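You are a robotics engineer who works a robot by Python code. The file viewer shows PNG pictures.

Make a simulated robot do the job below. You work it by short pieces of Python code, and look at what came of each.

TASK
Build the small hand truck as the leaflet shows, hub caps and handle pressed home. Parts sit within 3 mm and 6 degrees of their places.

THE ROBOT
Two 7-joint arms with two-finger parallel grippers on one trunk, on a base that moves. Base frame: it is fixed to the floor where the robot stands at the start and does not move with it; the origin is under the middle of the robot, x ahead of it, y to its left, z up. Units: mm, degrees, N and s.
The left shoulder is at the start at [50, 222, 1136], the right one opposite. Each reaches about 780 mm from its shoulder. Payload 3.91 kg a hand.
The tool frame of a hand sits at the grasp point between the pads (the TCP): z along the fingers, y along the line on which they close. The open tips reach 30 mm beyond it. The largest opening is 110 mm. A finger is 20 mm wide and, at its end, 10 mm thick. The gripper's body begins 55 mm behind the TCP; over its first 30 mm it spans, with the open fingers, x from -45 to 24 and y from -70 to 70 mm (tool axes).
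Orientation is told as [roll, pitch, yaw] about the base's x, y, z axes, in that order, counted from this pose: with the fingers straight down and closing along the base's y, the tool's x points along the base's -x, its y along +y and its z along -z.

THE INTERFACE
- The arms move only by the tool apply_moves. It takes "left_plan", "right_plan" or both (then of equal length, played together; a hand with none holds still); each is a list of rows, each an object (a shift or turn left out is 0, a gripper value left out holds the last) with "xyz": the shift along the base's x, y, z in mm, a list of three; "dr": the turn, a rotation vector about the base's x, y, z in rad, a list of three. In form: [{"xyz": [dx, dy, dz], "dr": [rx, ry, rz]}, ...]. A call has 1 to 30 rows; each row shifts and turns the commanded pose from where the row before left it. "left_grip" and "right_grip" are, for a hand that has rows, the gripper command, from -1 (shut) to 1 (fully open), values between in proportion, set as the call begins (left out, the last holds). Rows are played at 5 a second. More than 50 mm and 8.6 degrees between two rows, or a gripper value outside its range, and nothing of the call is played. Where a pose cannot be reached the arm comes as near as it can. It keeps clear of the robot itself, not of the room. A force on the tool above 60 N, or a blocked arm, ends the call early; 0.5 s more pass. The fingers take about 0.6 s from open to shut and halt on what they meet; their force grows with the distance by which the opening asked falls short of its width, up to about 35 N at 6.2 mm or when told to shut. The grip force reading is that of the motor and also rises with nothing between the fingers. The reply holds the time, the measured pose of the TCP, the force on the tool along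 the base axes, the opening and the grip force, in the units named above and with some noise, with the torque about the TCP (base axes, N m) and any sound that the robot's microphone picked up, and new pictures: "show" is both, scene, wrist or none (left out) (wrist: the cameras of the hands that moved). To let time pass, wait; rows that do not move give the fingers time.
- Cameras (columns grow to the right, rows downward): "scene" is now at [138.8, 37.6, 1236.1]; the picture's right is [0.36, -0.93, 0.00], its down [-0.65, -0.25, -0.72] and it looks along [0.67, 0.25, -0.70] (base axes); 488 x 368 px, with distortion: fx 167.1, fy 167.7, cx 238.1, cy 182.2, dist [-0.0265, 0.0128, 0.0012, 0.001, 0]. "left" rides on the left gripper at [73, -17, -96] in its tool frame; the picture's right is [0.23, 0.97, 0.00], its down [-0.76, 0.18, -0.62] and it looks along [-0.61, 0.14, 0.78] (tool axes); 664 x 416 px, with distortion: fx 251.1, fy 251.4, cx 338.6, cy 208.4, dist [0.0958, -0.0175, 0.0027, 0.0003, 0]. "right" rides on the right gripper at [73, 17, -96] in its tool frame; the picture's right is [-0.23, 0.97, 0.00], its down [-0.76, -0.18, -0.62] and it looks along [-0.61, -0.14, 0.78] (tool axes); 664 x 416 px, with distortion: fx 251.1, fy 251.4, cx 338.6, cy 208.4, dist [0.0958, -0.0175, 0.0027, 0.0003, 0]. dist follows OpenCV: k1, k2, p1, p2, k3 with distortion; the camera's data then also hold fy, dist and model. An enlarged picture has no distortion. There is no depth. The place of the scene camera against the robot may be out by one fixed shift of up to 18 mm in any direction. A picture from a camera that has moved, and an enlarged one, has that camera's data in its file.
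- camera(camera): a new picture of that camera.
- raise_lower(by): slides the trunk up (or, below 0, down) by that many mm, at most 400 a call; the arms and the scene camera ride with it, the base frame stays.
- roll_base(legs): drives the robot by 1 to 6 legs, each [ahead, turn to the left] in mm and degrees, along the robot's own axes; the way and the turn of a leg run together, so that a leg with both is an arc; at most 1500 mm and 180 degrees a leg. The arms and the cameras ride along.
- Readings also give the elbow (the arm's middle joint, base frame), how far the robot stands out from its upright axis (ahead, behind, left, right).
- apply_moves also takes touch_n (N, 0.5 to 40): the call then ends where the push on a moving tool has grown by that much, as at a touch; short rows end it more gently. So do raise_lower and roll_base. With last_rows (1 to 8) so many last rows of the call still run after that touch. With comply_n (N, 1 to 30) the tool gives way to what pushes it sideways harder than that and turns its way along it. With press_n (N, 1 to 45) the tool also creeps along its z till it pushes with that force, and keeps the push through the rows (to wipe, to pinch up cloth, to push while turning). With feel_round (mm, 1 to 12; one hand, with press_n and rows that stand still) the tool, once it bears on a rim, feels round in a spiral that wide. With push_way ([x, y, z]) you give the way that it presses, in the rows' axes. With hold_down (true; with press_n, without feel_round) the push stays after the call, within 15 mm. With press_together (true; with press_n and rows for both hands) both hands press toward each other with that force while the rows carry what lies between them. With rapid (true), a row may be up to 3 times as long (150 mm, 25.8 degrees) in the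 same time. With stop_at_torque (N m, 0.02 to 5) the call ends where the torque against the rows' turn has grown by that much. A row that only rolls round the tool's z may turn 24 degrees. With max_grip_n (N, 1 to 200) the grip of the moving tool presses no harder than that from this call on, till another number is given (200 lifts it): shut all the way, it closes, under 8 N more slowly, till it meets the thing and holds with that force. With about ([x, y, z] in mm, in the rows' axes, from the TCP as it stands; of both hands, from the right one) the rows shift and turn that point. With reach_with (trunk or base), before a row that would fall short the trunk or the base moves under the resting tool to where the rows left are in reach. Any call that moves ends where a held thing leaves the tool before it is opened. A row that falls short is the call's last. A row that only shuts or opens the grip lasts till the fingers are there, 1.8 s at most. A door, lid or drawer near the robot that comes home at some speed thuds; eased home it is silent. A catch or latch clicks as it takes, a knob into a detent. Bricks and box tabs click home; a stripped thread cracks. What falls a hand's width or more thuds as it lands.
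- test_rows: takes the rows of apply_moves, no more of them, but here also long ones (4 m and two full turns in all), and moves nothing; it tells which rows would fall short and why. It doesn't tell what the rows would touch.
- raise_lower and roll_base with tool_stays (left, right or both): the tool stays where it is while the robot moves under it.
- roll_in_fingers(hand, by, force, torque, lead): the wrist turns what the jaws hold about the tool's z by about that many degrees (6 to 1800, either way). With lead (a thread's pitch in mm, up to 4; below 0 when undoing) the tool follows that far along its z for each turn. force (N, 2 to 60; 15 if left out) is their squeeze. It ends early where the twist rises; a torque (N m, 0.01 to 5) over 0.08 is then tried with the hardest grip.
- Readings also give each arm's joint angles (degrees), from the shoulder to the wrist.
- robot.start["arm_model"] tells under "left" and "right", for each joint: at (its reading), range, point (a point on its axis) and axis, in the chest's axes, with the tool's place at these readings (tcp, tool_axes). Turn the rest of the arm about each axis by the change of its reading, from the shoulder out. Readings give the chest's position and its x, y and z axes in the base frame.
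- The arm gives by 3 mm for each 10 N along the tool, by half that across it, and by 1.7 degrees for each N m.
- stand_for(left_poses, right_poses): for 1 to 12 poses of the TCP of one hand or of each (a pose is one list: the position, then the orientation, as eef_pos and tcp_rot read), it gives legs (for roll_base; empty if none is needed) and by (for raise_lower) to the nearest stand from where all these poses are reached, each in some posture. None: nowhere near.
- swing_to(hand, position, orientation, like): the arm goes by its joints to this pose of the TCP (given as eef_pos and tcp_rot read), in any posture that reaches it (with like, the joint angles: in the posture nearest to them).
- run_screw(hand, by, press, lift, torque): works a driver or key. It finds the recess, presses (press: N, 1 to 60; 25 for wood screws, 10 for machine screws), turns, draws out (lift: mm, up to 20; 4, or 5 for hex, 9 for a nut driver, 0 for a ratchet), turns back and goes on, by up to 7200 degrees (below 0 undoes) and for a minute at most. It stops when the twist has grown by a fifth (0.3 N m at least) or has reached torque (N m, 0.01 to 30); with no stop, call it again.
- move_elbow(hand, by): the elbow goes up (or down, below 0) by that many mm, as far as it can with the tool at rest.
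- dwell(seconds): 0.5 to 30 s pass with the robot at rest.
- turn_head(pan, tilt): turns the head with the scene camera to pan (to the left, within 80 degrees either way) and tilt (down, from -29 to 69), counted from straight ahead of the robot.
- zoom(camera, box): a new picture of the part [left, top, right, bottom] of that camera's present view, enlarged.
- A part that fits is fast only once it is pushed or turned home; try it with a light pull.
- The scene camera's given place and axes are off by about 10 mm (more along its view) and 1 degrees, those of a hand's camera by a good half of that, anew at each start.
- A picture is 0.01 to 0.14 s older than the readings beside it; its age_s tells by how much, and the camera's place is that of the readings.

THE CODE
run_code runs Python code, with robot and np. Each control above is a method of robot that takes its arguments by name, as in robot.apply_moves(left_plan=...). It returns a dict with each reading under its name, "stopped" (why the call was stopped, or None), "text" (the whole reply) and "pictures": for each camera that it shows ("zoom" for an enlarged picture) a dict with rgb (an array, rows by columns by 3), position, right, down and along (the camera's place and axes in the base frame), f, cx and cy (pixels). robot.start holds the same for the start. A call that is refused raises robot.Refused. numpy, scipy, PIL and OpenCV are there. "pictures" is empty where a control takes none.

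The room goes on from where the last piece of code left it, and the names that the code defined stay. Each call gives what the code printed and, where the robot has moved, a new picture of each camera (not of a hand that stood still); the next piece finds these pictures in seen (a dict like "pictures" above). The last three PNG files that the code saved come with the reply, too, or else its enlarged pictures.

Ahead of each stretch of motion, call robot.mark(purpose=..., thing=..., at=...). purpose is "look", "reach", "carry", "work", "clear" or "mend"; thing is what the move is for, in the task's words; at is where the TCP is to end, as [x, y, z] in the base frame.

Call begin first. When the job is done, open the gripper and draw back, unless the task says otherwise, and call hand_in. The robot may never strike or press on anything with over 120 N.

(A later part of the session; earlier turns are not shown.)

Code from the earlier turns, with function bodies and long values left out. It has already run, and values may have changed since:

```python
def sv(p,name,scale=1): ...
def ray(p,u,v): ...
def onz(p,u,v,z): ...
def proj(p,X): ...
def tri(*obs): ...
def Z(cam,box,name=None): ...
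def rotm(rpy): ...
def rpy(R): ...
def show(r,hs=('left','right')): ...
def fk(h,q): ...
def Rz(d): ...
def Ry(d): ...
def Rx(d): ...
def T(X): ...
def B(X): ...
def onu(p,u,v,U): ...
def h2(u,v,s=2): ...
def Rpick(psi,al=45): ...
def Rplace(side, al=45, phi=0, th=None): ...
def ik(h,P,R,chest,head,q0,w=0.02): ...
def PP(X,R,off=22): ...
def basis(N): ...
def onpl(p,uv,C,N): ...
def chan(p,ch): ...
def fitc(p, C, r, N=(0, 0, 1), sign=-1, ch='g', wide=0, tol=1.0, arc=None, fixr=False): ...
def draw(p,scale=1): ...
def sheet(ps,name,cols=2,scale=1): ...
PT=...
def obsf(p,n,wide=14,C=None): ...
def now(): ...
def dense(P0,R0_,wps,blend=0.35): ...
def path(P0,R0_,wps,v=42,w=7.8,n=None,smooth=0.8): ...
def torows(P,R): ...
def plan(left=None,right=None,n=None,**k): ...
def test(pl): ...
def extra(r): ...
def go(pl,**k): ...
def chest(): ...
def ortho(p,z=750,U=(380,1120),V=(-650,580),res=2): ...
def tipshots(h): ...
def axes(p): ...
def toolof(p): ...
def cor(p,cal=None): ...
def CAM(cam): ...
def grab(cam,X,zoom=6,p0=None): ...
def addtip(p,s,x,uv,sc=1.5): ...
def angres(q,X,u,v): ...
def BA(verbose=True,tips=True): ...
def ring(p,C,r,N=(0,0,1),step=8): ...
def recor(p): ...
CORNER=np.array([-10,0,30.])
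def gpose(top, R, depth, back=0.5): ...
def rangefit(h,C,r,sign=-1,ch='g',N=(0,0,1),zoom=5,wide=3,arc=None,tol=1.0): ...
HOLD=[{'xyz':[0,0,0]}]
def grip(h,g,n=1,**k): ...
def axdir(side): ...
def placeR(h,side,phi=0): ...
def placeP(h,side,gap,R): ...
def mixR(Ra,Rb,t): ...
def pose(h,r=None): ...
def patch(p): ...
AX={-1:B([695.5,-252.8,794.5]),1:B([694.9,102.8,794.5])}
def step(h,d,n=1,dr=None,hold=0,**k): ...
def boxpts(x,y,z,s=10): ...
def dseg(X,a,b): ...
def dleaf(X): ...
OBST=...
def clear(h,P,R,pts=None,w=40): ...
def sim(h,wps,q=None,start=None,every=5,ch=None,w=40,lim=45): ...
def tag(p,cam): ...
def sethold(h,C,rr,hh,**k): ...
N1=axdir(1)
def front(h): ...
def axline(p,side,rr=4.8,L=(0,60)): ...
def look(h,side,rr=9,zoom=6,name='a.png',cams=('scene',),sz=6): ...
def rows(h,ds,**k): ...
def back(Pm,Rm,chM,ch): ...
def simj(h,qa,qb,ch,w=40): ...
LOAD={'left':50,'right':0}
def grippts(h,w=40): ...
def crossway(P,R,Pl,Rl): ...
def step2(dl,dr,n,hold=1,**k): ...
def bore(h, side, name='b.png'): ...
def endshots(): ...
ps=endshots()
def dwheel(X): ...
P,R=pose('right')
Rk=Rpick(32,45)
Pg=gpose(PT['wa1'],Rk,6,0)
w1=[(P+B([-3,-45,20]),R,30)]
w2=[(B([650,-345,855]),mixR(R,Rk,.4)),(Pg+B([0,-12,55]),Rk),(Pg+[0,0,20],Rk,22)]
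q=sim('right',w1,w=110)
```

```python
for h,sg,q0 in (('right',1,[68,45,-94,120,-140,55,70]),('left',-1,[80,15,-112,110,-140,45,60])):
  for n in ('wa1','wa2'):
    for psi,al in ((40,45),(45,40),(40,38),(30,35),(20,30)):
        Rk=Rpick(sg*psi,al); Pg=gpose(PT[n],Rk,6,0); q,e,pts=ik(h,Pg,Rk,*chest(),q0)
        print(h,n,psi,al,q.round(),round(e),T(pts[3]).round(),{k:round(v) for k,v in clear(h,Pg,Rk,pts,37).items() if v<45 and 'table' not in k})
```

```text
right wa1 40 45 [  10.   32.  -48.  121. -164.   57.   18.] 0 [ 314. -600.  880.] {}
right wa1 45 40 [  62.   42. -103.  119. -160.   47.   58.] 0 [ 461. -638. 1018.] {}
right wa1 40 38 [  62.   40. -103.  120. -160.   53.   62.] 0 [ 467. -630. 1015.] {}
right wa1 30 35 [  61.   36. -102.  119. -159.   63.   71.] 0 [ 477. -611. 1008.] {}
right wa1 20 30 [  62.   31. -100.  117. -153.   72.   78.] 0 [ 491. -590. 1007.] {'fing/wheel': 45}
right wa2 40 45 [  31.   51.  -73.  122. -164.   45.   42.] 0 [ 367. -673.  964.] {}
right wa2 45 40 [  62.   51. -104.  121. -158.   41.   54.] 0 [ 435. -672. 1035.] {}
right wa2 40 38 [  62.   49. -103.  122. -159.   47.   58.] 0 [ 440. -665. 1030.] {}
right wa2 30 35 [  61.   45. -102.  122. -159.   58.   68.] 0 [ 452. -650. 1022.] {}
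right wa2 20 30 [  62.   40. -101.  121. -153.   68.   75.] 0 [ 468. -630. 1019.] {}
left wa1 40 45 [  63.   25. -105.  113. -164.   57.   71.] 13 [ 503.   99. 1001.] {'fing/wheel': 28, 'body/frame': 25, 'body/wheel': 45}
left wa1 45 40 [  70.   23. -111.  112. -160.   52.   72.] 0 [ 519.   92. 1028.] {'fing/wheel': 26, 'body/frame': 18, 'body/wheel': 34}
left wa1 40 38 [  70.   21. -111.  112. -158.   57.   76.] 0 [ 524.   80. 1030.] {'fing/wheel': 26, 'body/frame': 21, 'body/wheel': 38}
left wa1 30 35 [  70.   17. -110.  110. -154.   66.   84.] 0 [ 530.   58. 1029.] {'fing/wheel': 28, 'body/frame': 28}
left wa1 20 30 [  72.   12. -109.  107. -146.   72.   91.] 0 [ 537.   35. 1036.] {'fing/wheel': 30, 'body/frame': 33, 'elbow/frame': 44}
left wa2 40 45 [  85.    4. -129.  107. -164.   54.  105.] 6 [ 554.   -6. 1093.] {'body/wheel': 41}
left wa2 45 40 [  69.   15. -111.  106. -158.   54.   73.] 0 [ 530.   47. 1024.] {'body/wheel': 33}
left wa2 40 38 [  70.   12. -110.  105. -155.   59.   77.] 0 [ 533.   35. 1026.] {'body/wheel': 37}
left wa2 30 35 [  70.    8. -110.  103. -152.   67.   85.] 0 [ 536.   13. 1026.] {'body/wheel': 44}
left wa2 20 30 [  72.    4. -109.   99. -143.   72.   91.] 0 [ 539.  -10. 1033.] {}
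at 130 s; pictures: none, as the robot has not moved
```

```python
P,R=pose('right'); Rk=Rpick(30,35); Pg=gpose(PT['wa1'],Rk,6.3,-1.3)
w1=[(P+B([-3,-45,20]),R,30)]; w2=[(B([650,-335,850]),mixR(R,Rk,.4)),(Pg+B([0,-10,55]),Rk),(Pg+[0,0,20],Rk,22)]
q=sim('right',w1,w=110); sim('right',w2,q,w1[0][:2],w=37); test(plan(right=w1+w2))
robot.mark(purpose='reach',thing='washer',at=list(Pg.round()))
pl=plan(right=w1+w2); k=3
r=go({'right_plan':pl['right_plan'][:k]}); print(T(pose('right')[0]-P))
r=go({'right_plan':pl['right_plan'][k:]},right_grip=-0.33)
X,p,uv,C2=rangefit('right',PT['wa1'],12.5,ch='w'); P,R=pose('right'); print('in tool',R.T@(X-P),'err',T(P-Pg)); sheet([p,grab('scene',X)],'a.png')
```

```text
3 [ 58.  36. -76.  80. -69.  51. 113.] e0 elbow [ 475. -611. 1004.] wrist [ 693. -432.  946.] tcp [ 694. -287.  824.]
  clear {'fing/table': (43, 1), 'fing/frame': (30, 1), 'fing/wheel': (4, 1), 'body/wheel': (43, 1)}
5 [ 64.  42. -80.  92. -81.  57.  98.] e0 elbow [ 471. -637. 1034.] wrist [ 669. -431.  991.] tcp [ 667. -316.  840.]
10 [  69.   45.  -86.  107. -101.   59.   87.] e0 elbow [ 467. -650. 1055.] wrist [ 616. -405. 1019.] tcp [ 638. -326.  848.]
15 [  71.   42.  -94.  120. -129.   62.   80.] e0 elbow [ 479. -638. 1057.] wrist [ 547. -361. 1012.] tcp [ 609. -304.  842.]
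20 [  68.   37. -104.  124. -154.   65.   74.] e0 elbow [ 488. -616. 1036.] wrist [ 493. -335.  969.] tcp [ 588. -281.  813.]
21 [  67.   36. -105.  122. -156.   64.   74.] e0 elbow [ 488. -612. 1030.] wrist [ 493. -332.  958.] tcp [ 588. -278.  803.]
  clear {'fing/table': (33, 21), 'fing/wheel': (20, 1)}
rows {'right_plan': 22}
every row is in reach
t 131.0 stopped: None
  right [744.6, -75.2, 825.4] [-6.1, -47.4, 116.3] F [-0.4, -0.6, -0.7] T [-0.01, 0.01, 0.03] w 110.0 gf 0.0 q [59.2, 36.8, -77.1, 81.9, -70.4, 52.4, 109.3]
[ -8.023 -51.651  21.6  ]
t 135.3 stopped: None
  right [643.4, -92.1, 800.9] [-0.2, 34.8, -132.8] F [0.7, -0.6, 0.0] T [-0.01, 0.0, 0.0] w 36.5 gf 0.1 q [67.4, 35.7, -105.3, 122.2, -155.6, 63.8, 74.3]
fit [ 596.22 -272.76  758.72] r 12.577 (0.002, 90) -> by size [ 596.29 -272.88  759.68]
in tool [-14.228  -0.714  40.312] err [-0.839 -1.37  18.168]
at 135 s; pictures: scene, right, a.png
```

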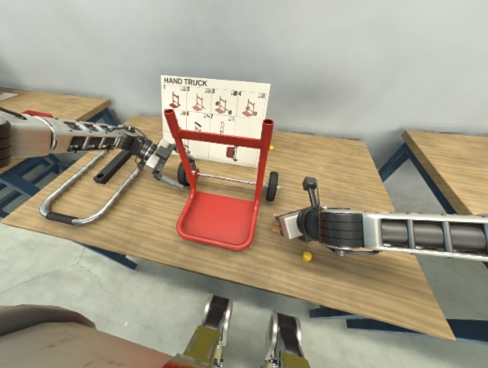

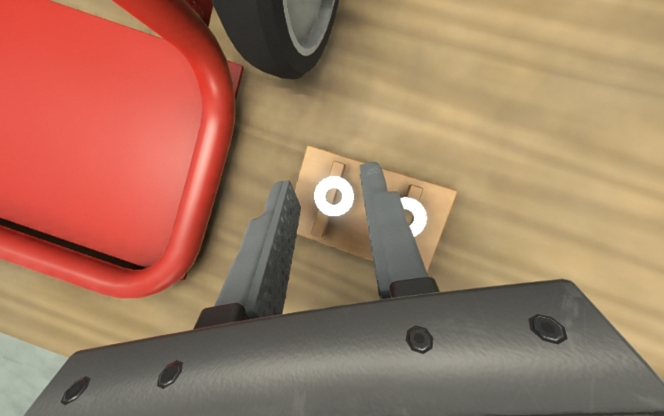

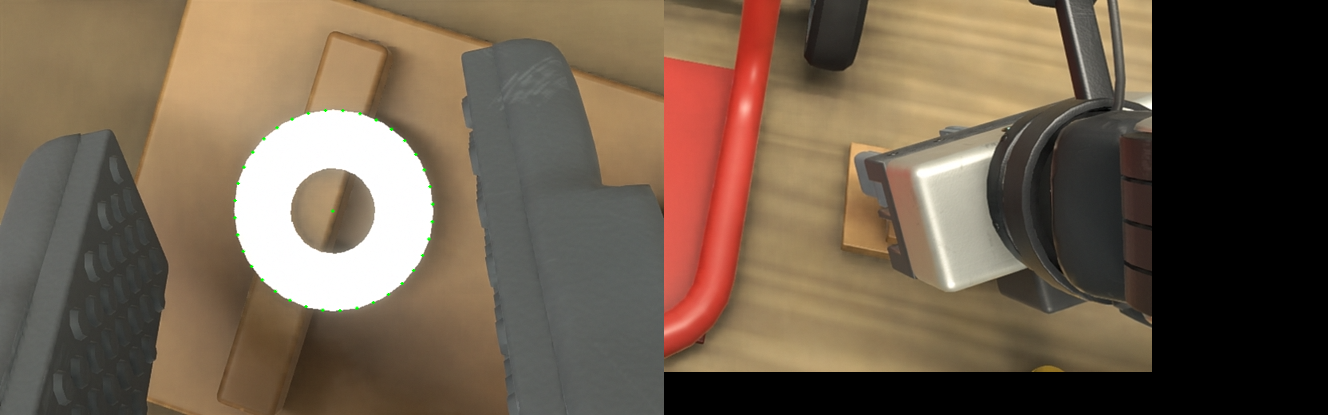

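```python
Xw=X.copy(); Xw[2]-=0.4
d=T(gpose(Xw,Rk,6.5,-1.3)-P)+[-0.4,-0.7,-0.9]; print(d)
r=step('right',d,4,hold=1,touch_n=5)
X,p,uv,C2=rangefit('right',PT['wa1'],12.53,ch='w'); P,R=pose('right'); print('in tool',R.T@(X-P),'corner',T(P+R@CORNER-X)); sheet([p],'a.png')
```

```text
[  0.055   0.527 -18.71 ]
t 136.4 stopped: None
  right [645.1, -91.1, 782.9] [-0.2, 34.8, -132.8] F [-1.0, 0.4, 0.7] T [0.03, 0.03, 0.0] w 36.5 gf 0.0 q [65.2, 35.0, -105.8, 119.6, -158.0, 62.1, 74.5]
  moved [  1.9   0.4 -18. ] F [-0.8  0.7  0.7]
fit [ 596.8  -273.4   758.72] r 12.523 (0.004, 90) -> by size [ 596.79 -273.39  758.65]
in tool [-5.946 -0.645 25.403] corner [-0.296 -0.896 -6.09 ]
at 136 s; pictures: scene, right, a.png
```

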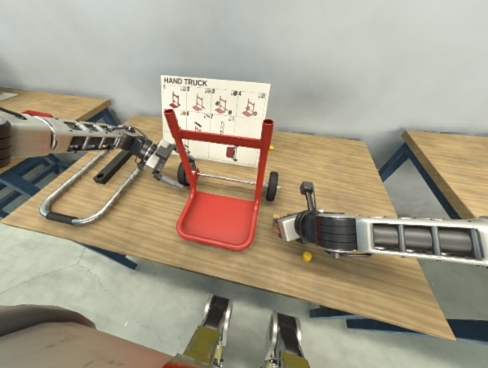

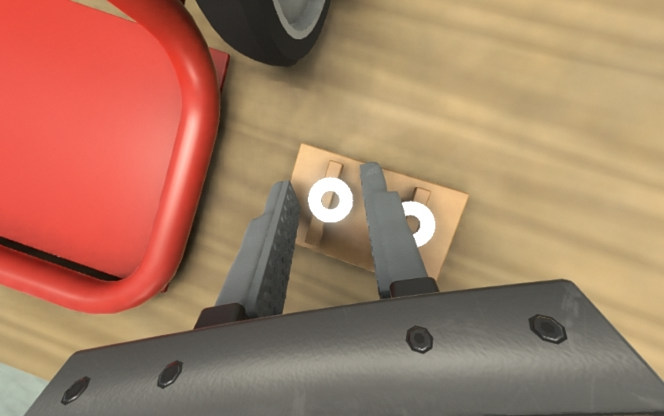

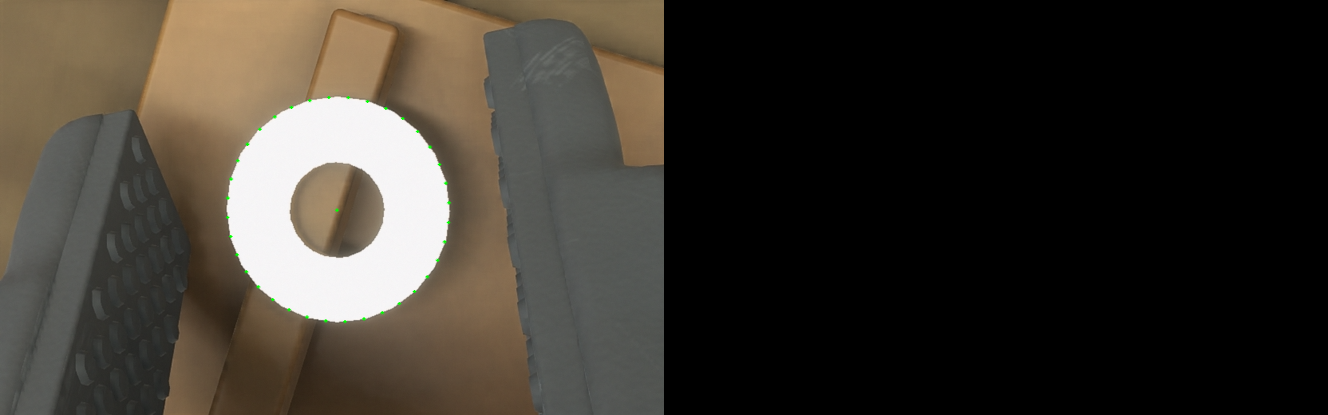

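```python
r=grip('right',-1); p=sethold('right',X,12.53,2.5,ch='w'); sheet([p],'a.png')
P,R=pose('right'); Rl=placeR('right',-1,0); Pl=placeP('right',-1,12,Rl); LOAD['right']=12.5
wr=[(P+B([0,-3,35]),R,25),(B([640,-340,850]),mixR(R,Rl,.55)),(Pl+B([-8,-22,14]),mixR(R,Rl,.98)),(Pl,Rl,15)]
sim('right',wr,w=25); pl=plan(right=wr); test(pl)
```

```text
t 137.0 stopped: None
  right [645.0, -91.1, 783.0] [-0.3, 34.9, -132.7] F [-0.2, 0.9, -0.4] T [-0.01, -0.03, 0.02] w 24.1 gf 35.0 q [65.2, 35.0, -105.8, 119.6, -158.0, 62.1, 74.5]
fit [ 597.03 -273.83  758.65] r 12.55 (0.035, 70) -> by size [ 597.05 -273.86  758.87]
{'top': array([-5.882,  0.028, 25.323]), 'ax': array([-0.572,  0.004,  0.82 ]), 'h': 2.5}
5 [  70.   41.  -97.  120. -133.   60.   78.] e0 elbow [ 479. -636. 1050.] wrist [ 540. -359.  996.] tcp [ 605. -300.  828.]
10 [  69.   47.  -87.  109. -100.   57.   81.] e0 elbow [ 462. -657. 1055.] wrist [ 610. -413. 1013.] tcp [ 630. -329.  844.]
15 [ 63.  45. -81.  93. -76.  55.  89.] e0 elbow [ 461. -649. 1033.] wrist [ 664. -451.  983.] tcp [ 659. -330.  837.]
20 [ 56.  38. -76.  78. -60.  51. 101.] e0 elbow [ 463. -624.  999.] wrist [ 691. -463.  925.] tcp [ 689. -309.  814.]
22 [ 55.  35. -76.  74. -60.  50. 101.] e0 elbow [ 469. -609.  990.] wrist [ 696. -448.  911.] tcp [ 696. -292.  803.]
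  clear {'fing/table': (26, 1), 'fing/wheel': (22, 22), 'cam/table': (27, 22), 'load/table': (30, 1), 'load/wheel': (26, 22)}
rows {'right_plan': 22}
every row is in reach
at 137 s; pictures: scene, right, a.png
```

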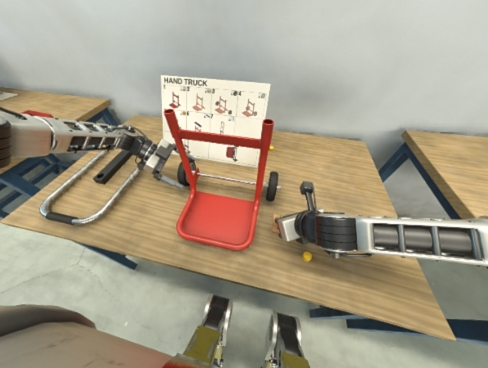

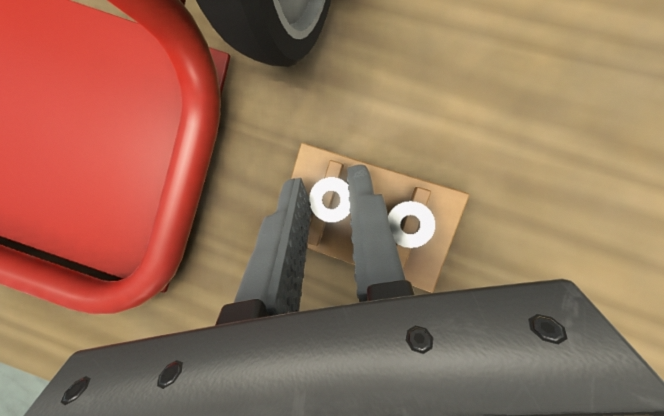

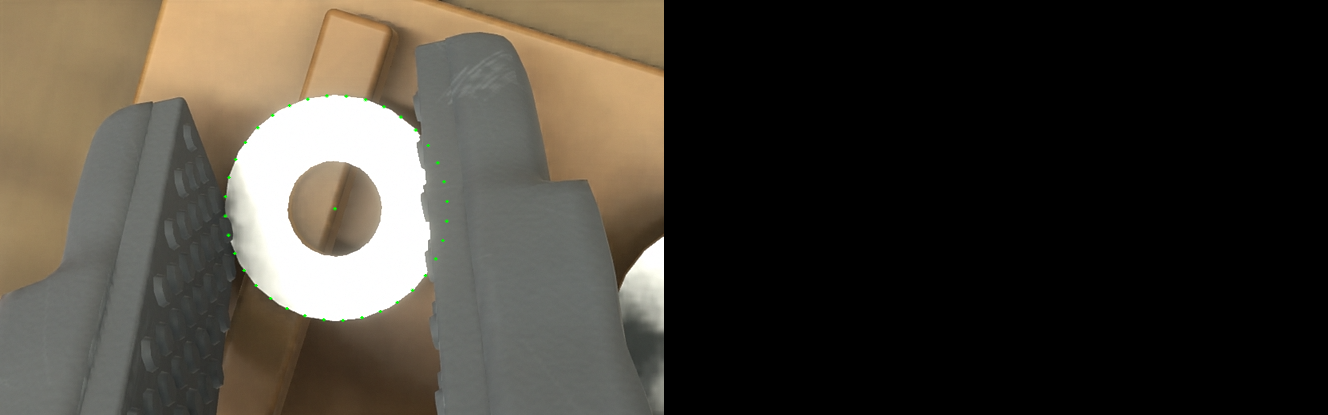

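```python
robot.mark(purpose='carry',thing='washer',at=list(placeP('right',-1,-14,Rl).round()))
pl['right_plan']+=[{'xyz':list(map(float,B([0,2.5,0])))}]*2+HOLD
r=go(pl)
ps=look('right',-1,rr=12.53); q=bore('right',-1)
```

```text
t 142.1 stopped: None
  right [748.2, -67.9, 802.0] [0.3, -55.1, 107.3] F [0.2, 0.1, -0.3] T [-0.01, 0.03, 0.0] w 24.1 gf 34.8 q [55.6, 34.5, -77.3, 74.4, -59.0, 49.5, 101.3]
front-tip [-2.02 -7.39 -0.56] axis [-0.009  1.     0.   ]
px per mm [1, 0, 0] [-39.    7.9]
px per mm [0, 0, 1] [ 8.1 39.5]
at 142 s; pictures: scene, right, a.png, b.png
```

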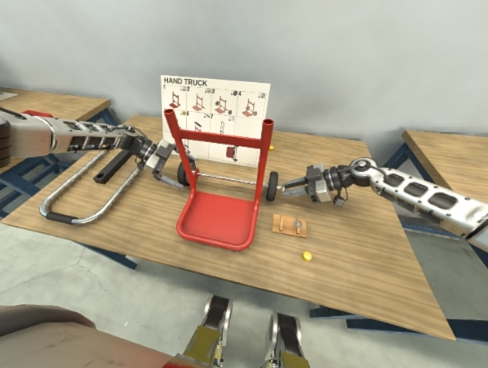

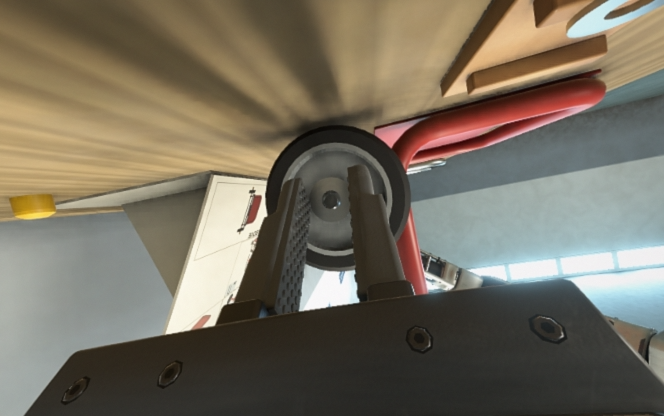

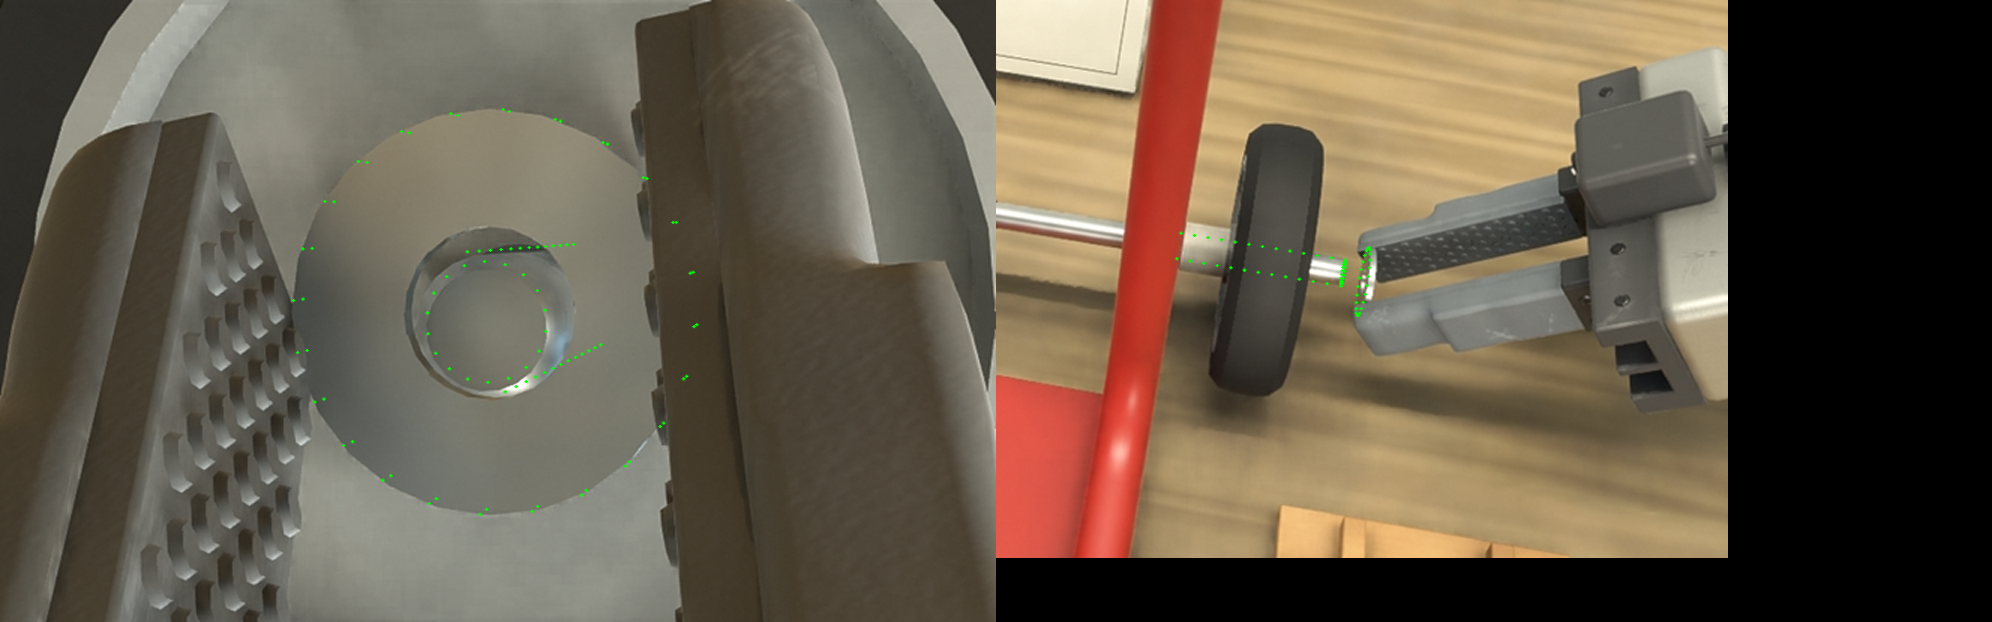

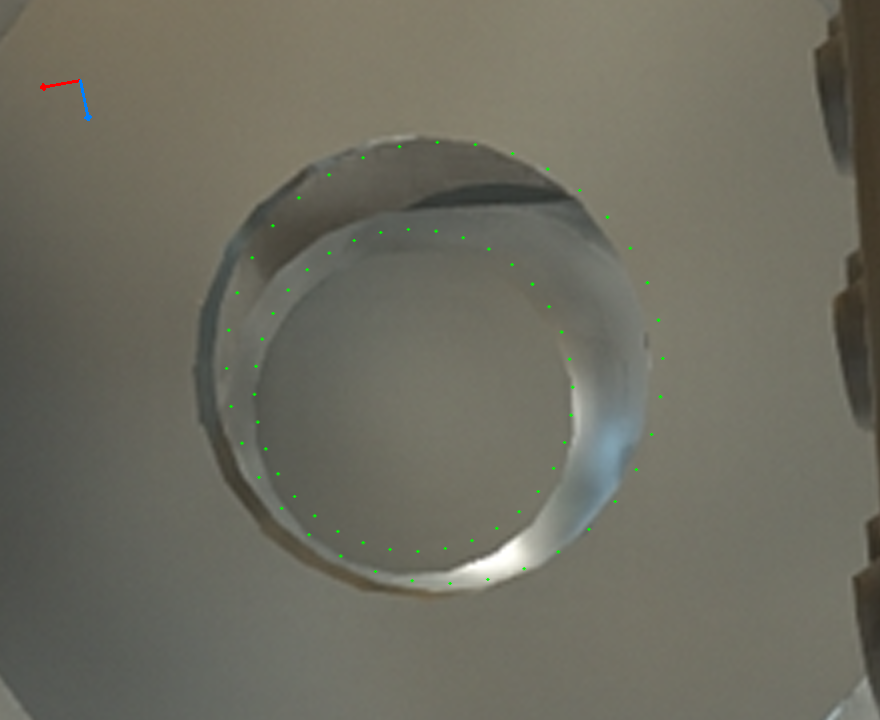

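```python
AX[-1]=AX[-1]+B([0,0,0.5])
r=step('right',[0.9,4.8,0.8],3,hold=1)
ps=look('right',-1,rr=12.53); q=bore('right',-1)
```

```text
t 143.0 stopped: None
  right [747.0, -61.5, 803.1] [0.2, -55.0, 107.4] F [0.0, 0.1, 1.0] T [0.0, 0.0, 0.03] w 24.1 gf 34.2 q [56.0, 33.6, -77.6, 74.2, -59.3, 49.2, 102.0]
  moved [0.8 6.5 1.1] F [0.  0.1 1. ]
front-tip [-1.26 -0.94 -0.01] axis [-0.009  1.    -0.002]
px per mm [1, 0, 0] [-40.7   8.2]
px per mm [0, 0, 1] [ 8.4 41.3]
at 143 s; pictures: scene, right, a.png, b.png
```

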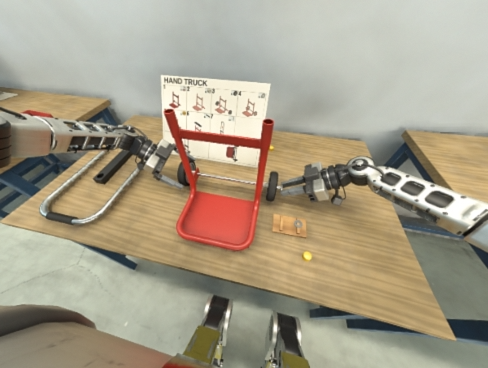

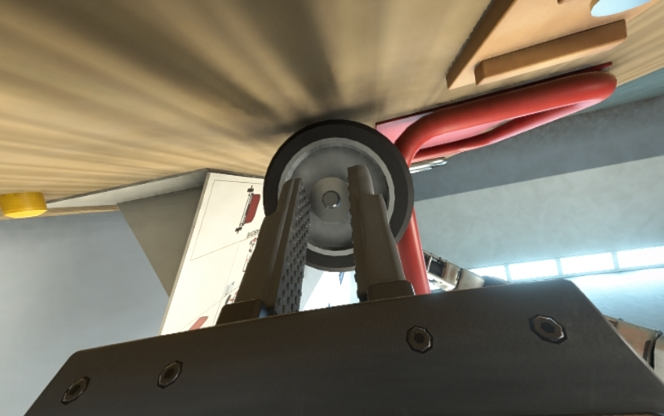

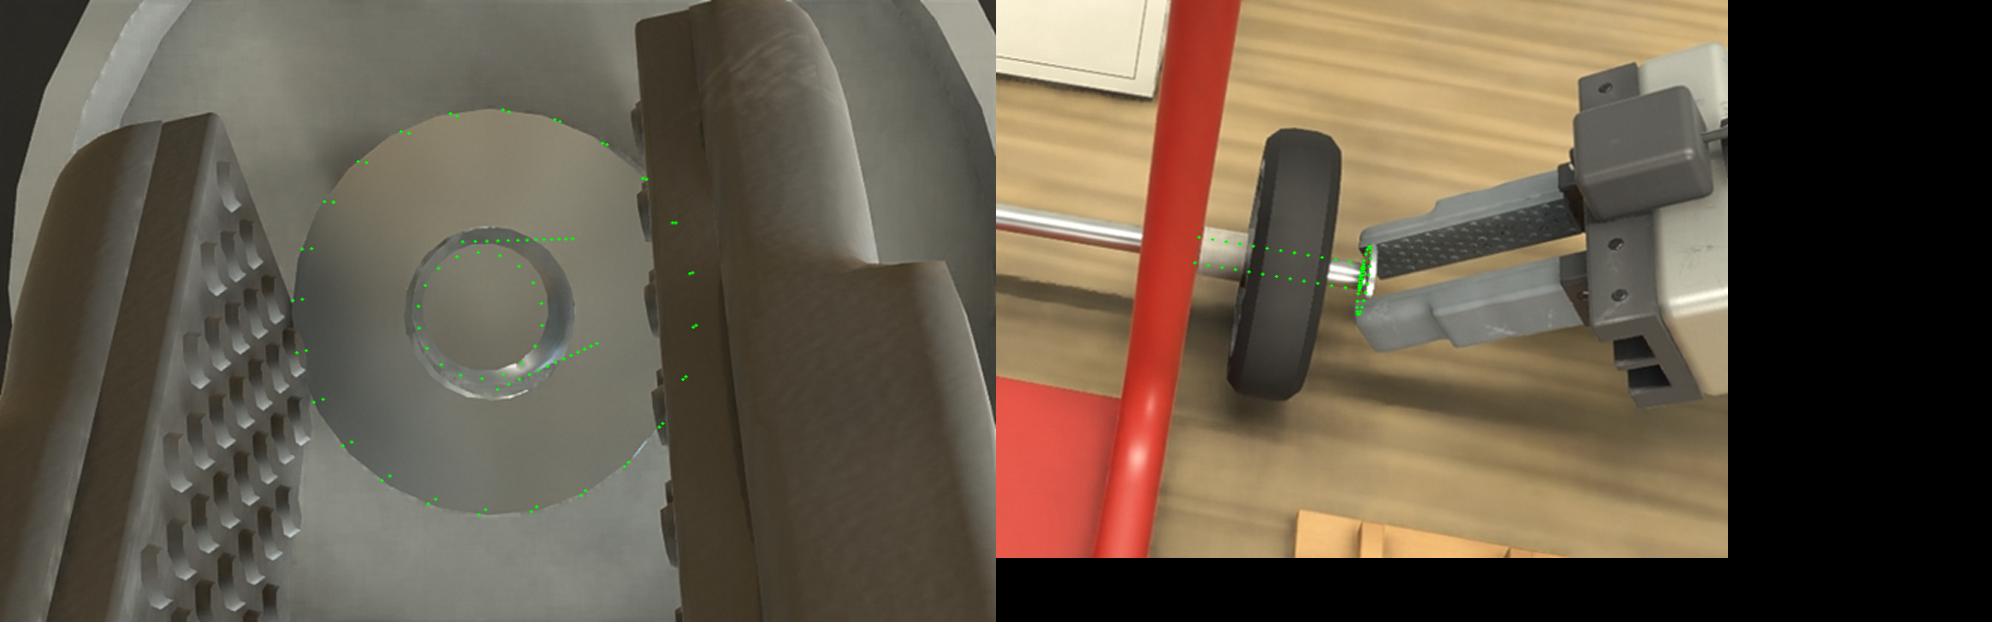

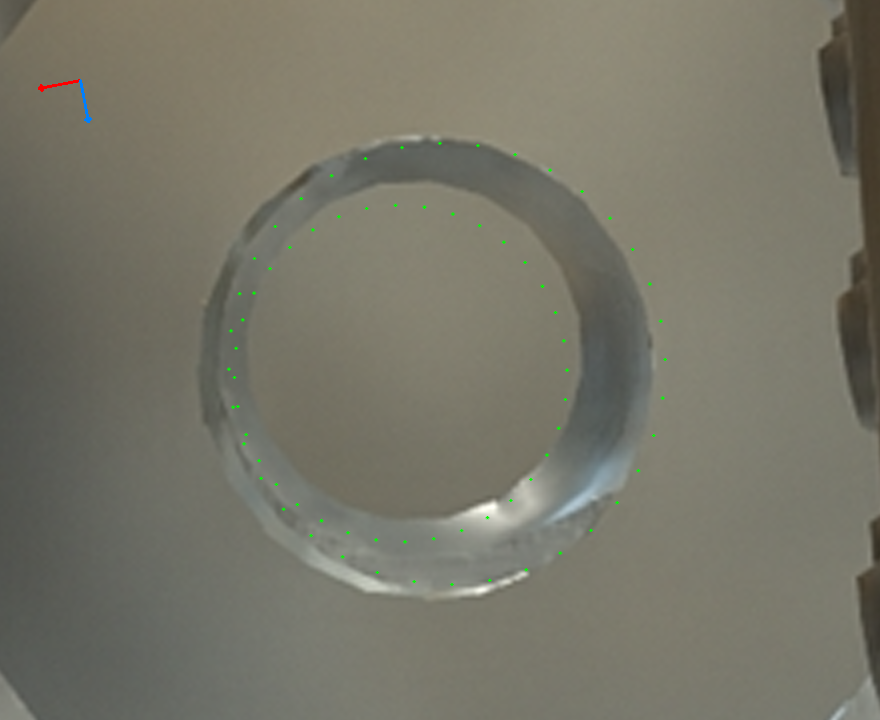

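```python
r=rows('right',[[0.6,0,-0.35],[0,0.3,0],[0,0.8,0],[0,1.2,0],[0,1.5,0],[0,2,0],[0,2.5,0],[0,2.5,0]],comply_n=1.5,touch_n=5)
ps=look('right',-1,rr=12.53)
```

```text
t 145.0 stopped: None
  right [744.8, -50.2, 803.1] [0.3, -55.1, 107.2] F [0.6, -0.4, 0.7] T [0.0, -0.01, -0.01] w 24.1 gf 34.9 q [56.3, 32.3, -78.1, 73.9, -59.9, 48.3, 103.0]
  moved [ 1.3 11.4  0. ] F [ 0.5 -0.6  0.7]
front-tip [ 0.04 10.52  0.04] axis [-0.007  1.     0.   ]
at 145 s; pictures: scene, right, a.png
```

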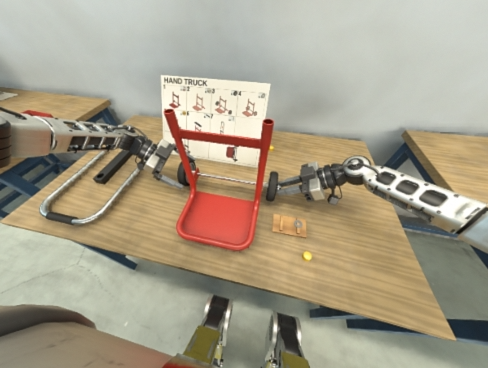

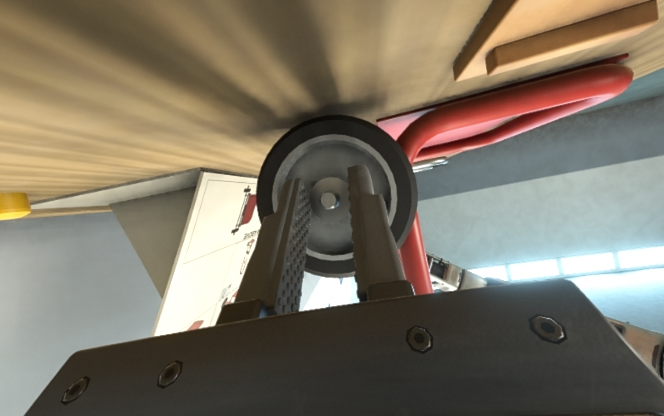

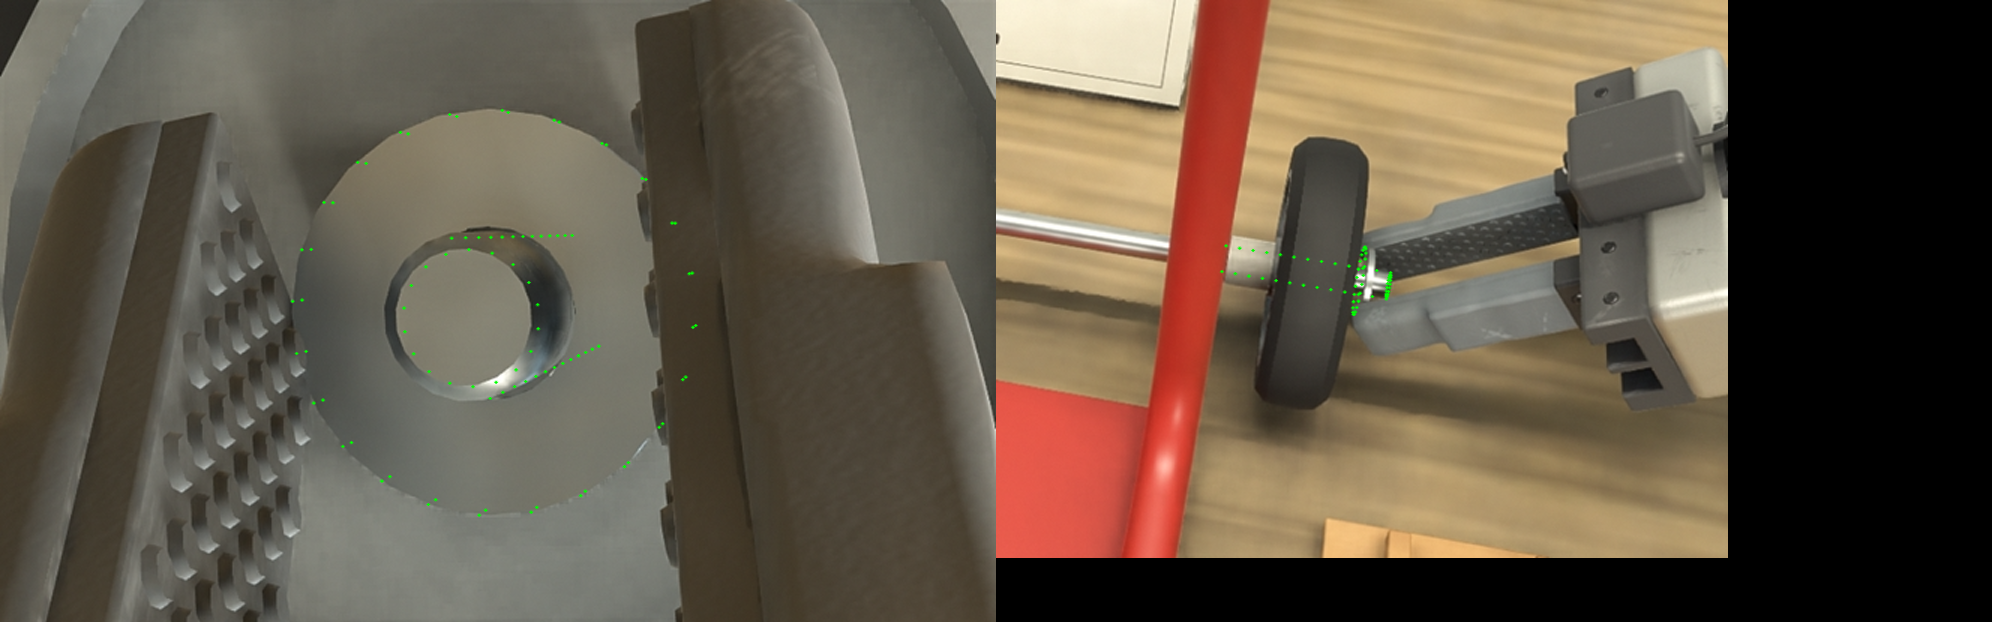

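```python
r=rows('right',[[0,1.3,0]]*4,touch_n=3.5)
ps=look('right',-1,rr=12.53)
Rc2=Rpick(38,45); Ph=B([850,-350,940])
robot.mark(purpose='clear',thing='washer',at=list(Ph.round()))
r=grip('right',-0.27); LOAD['right']=0
P,R=pose('right'); wr=[(P+B([0,-40,15]),R,30),(B([760,-360,880]),mixR(R,Rc2,.45)),(Ph,Rc2)]; sim('right',wr)
P,R=pose('left'); Rk=Rpick(-32,36); Pg=gpose(PT['wa2'],Rk,6.3,-1.2)
def crossback(P,R,Pg,Rk,up=20):
    return [(P+B([-3,45,20]),R,30),(B([630,160,845]),mixR(R,Rk,.15)),(B([535,125,860]),mixR(R,Rk,.42)),(B([500,-40,860]),mixR(R,Rk,.72)),(B([510,-235,855]),mixR(R,Rk,.95)),(Pg+B([-10,10,55]),Rk),(Pg+[0,0,up],Rk,22)]
wl=crossback(P,R,Pg,Rk); sim('left',wl,w=37,every=3); pl=plan(left=wl,right=wr); test(pl)
```

```text
>> stopped in row 4 (right hand): the force on the tool changed by as much as was asked; the commanded pose now lies on the row's line, as far along as the tool got
t 146.6 stopped: stopped in row 4 (right hand): the force on the tool changed by as much as was asked; the commanded pose now lies on the row's line, as far along as the tool got
  right [744.6, -48.3, 803.3] [0.3, -55.1, 107.2] F [0.5, -0.5, -0.7] T [-0.02, 0.03, -0.01] w 24.1 gf 34.8 q [56.4, 32.0, -78.2, 73.8, -60.1, 48.1, 103.2]
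  moved [0.4 1.9 0.2] F [ 0.3 -0.6 -0.7]
front-tip [ 0.42 12.39  0.24] axis [-0.007  1.     0.   ]
t 146.9 stopped: None
  right [744.6, -48.3, 803.3] [0.3, -55.1, 107.2] F [0.4, 0.3, -0.2] T [0.02, 0.01, -0.02] w 39.9 gf 0.0 q [56.4, 32.0, -78.2, 73.8, -60.0, 48.2, 103.2]
5 [ 63.  37. -77.  75. -65.  58.  88.] e0 elbow [ 482. -618. 1023.] wrist [ 720. -464.  969.] tcp [ 718. -326.  840.]
10 [ 71.  37. -79.  75. -77.  62.  64.] e0 elbow [ 495. -618. 1056.] wrist [ 737. -463. 1030.] tcp [ 755. -355.  875.]
15 [ 77.  35. -81.  76. -90.  58.  40.] e0 elbow [ 506. -610. 1076.] wrist [ 740. -441. 1064.] tcp [ 796. -356.  904.]
20 [  79.   34.  -83.   75. -100.   47.   13.] e0 elbow [ 511. -605. 1085.] wrist [ 742. -432. 1075.] tcp [ 837. -351.  932.]
22 [  79.   34.  -83.   75. -101.   44.    3.] e0 elbow [ 512. -603. 1085.] wrist [ 744. -433. 1074.] tcp [ 850. -350.  940.]
  clear {'fing/table': (44, 1), 'fing/wheel': (11, 1), 'cam/table': (33, 1)}
3 [  85.   62. -121.   60.  -19.   69.   49.] e0 elbow [ 413.  245. 1107.] wrist [657. 288. 959.] tcp [671. 147. 832.]
6 [  94.   78. -122.   85.  -40.   62.   42.] e0 elbow [ 336.  278. 1127.] wrist [592. 273. 994.] tcp [605. 151. 849.]
9 [  98.   93. -120.  108.  -63.   57.   39.] e0 elbow [ 262.  289. 1122.] wrist [ 524.  229. 1017.] tcp [545. 127. 858.]
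12 [  96.   93. -121.  130.  -90.   47.   50.] e0 elbow [ 261.  289. 1122.] wrist [ 481.  128. 1027.] tcp [518.  45. 860.]
15 [  90.   74. -121.  144. -130.   47.   80.] e4 elbow [ 356.  272. 1121.] wrist [ 449.   16. 1026.] tcp [502. -54. 860.]
16 [  87.   61. -119.  144. -140.   53.   90.] e8 elbow [ 416.  243. 1114.] wrist [ 447.  -29. 1022.] tcp [503. -95. 859.]
17 [  84.   49. -117.  144. -147.   62.   98.] e3 elbow [ 467.  202. 1102.] wrist [ 436.  -74. 1021.] tcp [ 505. -136.  858.]
18 [  82.   36. -115.  142. -149.   70.  101.] e0 elbow [ 506.  152. 1091.] wrist [ 428. -116. 1018.] tcp [ 507. -177.  856.]
21 [  82.   13. -112.  121. -146.   71.   93.] e0 elbow [ 549.   41. 1085.] wrist [ 464. -221.  998.] tcp [ 557. -281.  843.]
24 [  78.    7. -114.  107. -149.   64.   89.] e0 elbow [ 548.   10. 1063.] wrist [ 494. -253.  956.] tcp [ 589. -312.  803.]
  clear {'fing/table': (33, 24), 'fing/frame': (39, 1), 'fing/wheel': (0, 1), 'cam/table': (43, 1), 'elbow/frame': (38, 24)}
rows {'left_plan': 24, 'right_plan': 24}
left hand would fall short: row 15, 16, 17 (row 15: joint 4 at its end (1 is at the shoulder); short by 12.0 mm and 2.0 degrees; another posture of the arm reaches the last pose; with reach_with the robot looks for a place from which the rows are in reach)
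at 147 s; pictures: scene, right, a.png
```

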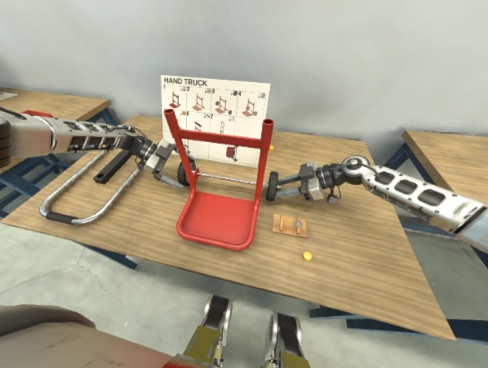

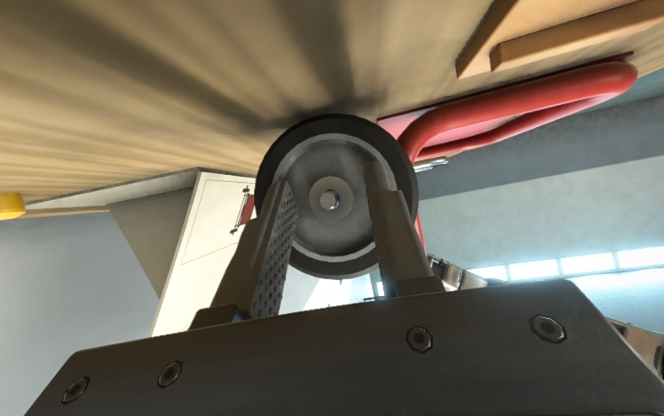

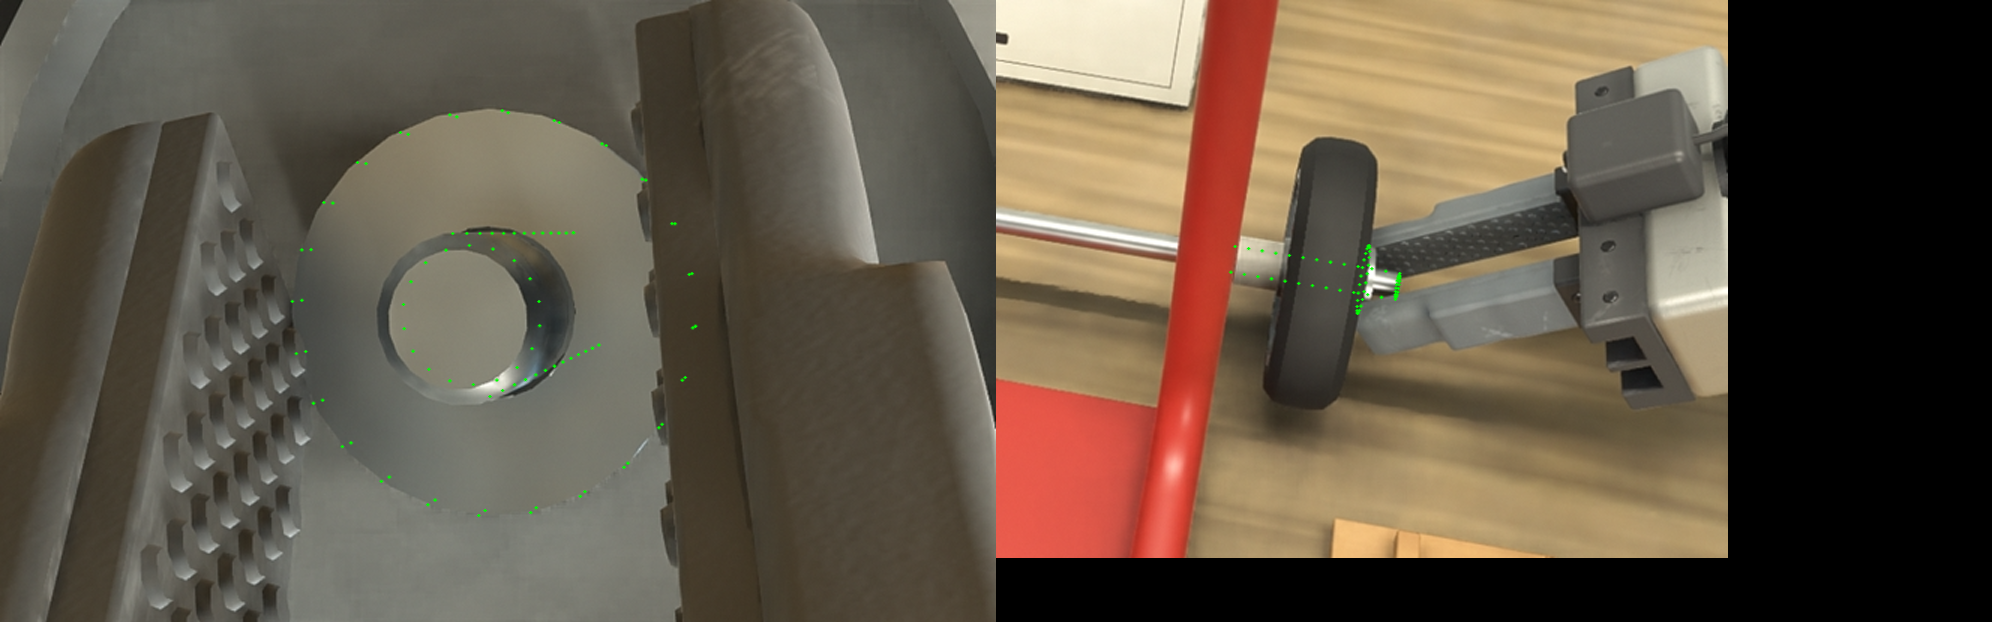

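```python
def crossback(P,R,Pg,Rk,up=20):
    return [(P+B([-3,45,20]),R,30),(B([630,160,840]),mixR(R,Rk,.15)),(B([540,125,845]),mixR(R,Rk,.42)),(B([510,-40,832]),mixR(R,Rk,.68)),(B([525,-235,835]),mixR(R,Rk,.92)),(Pg+B([-10,10,50]),Rk),(Pg+[0,0,up],Rk,22)]
wl=crossback(P,R,Pg,Rk); sim('left',wl,w=37,every=30); pl=plan(left=wl,right=wr)
t=robot.test_rows(**pl)['text']; print(t)
if t.startswith('every'):
    robot.mark(purpose='reach',thing='second washer',at=list(Pg.round()))
    r=go({a:b[:3] for a,b in pl.items()})
    r=go({a:b[3:] for a,b in pl.items()},left_grip=-0.33)
    X,p,uv,C2=rangefit('left',PT['wa2'],12.55,ch='w'); P,R=pose('left'); print('in tool',R.T@(X-P),'err',T(P-Pg)); sheet([p,grab('left',AX[-1])],'a.png')
```

```text
23 [  77.    8. -113.  107. -149.   65.   88.] e0 elbow [ 547.   11. 1059.] wrist [ 494. -253.  956.] tcp [ 589. -312.  803.]
  clear {'fing/table': (33, 23), 'fing/frame': (35, 14), 'fing/wheel': (0, 1), 'cam/table': (43, 1), 'cam/frame': (42, 13), 'elbow/frame': (37, 22), 'upper/frame': (44, 22)}
every row is in reach
t 148.5 stopped: None
  left [598.8, 336.6, 832.1] [16.7, -45.8, -89.5] F [-0.1, -0.2, 0.4] T [-0.02, -0.02, 0.02] w 110.1 gf 0.1 q [84.5, 62.1, -120.9, 61.4, -20.1, 68.3, 49.9]
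  right [762.2, -89.5, 824.8] [-7.8, -52.6, 117.7] F [-0.2, -0.3, -0.2] T [0.01, -0.02, 0.01] w 39.9 gf 0.0 q [58.5, 38.1, -76.7, 76.6, -60.0, 53.1, 97.8]
t 152.9 stopped: None
  left [659.3, -125.5, 804.2] [0.2, 35.7, 165.6] F [-0.6, 0.1, 0.3] T [-0.02, -0.02, 0.01] w 36.5 gf 0.2 q [79.9, 6.1, -115.3, 105.7, -147.1, 62.8, 90.5]
  right [916.3, -80.2, 938.9] [0.2, 45.0, -124.5] F [0.1, -0.2, 0.1] T [-0.04, 0.03, -0.05] w 39.9 gf 0.0 q [78.3, 33.7, -81.9, 74.6, -102.0, 43.8, 3.0]
fit [ 598.33 -317.83  758.78] r 12.567 (0.047, 90) -> by size [ 598.33 -317.81  759.  ]
in tool [-21.287  -1.745  40.36 ] err [ 3.031 -3.519 21.572]
at 153 s; pictures: scene, right, left, a.png
```

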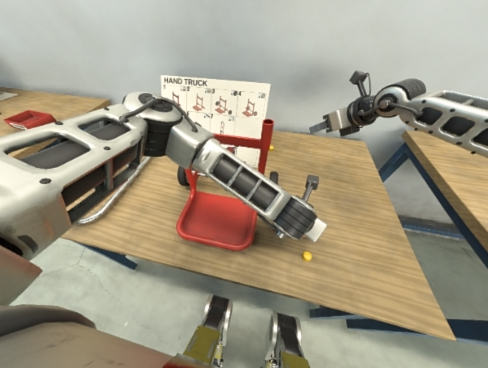

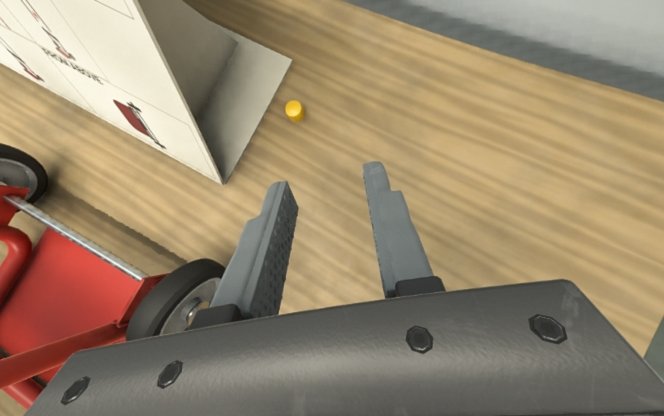

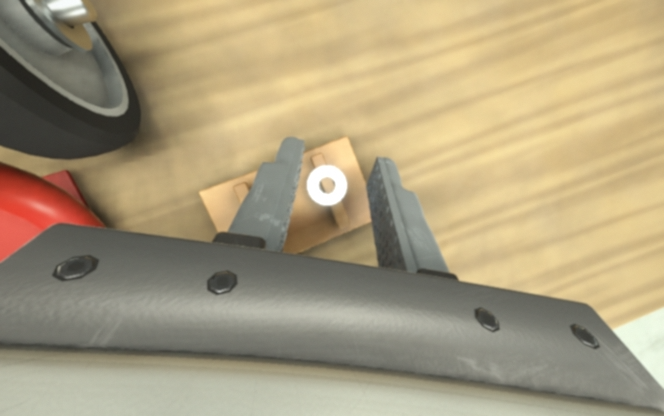

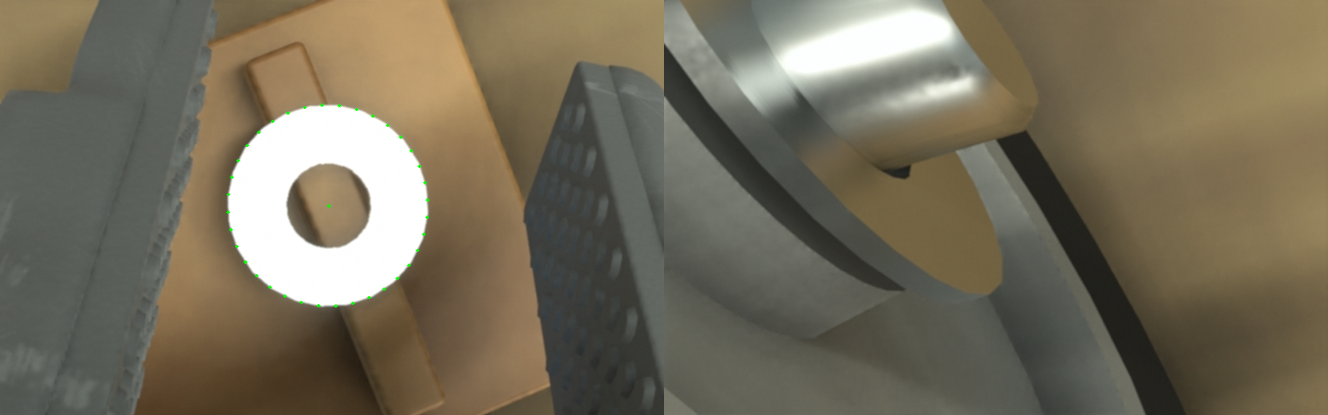

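```python
d=T(gpose(X,Rk,6.5,-1.2)-P)+[0.7,-0.6,0.5]; print(d)
r=rows('left',[d*[.5,.5,.25]]*2+[d*[0,0,.25]]*2+[[0,0,0]],touch_n=5)
X,p,uv,C2=rangefit('left',PT['wa2'],12.55,ch='w'); P,R=pose('left'); print('in tool',R.T@(X-P),'corner',T(P+R@CORNER-X)); sheet([p],'a.png')
```

```text
[ -2.235   3.164 -21.054]
t 154.2 stopped: None
  left [654.3, -123.4, 780.1] [0.2, 35.7, 165.6] F [0.6, 1.0, 0.5] T [-0.02, 0.02, -0.03] w 36.5 gf 0.0 q [76.6, 6.1, -116.9, 104.0, -150.8, 61.9, 91.4]
  moved [ -4.1   3.5 -24.1] F [0.9 0.8 0.5]
fit [ 598.3  -317.22  758.78] r 12.489 (0.007, 90) -> by size [ 598.31 -317.31  758.12]
in tool [-3.601 -1.313 24.474] corner [-2.381 -0.096 -8.218]
at 154 s; pictures: scene, left, a.png
```

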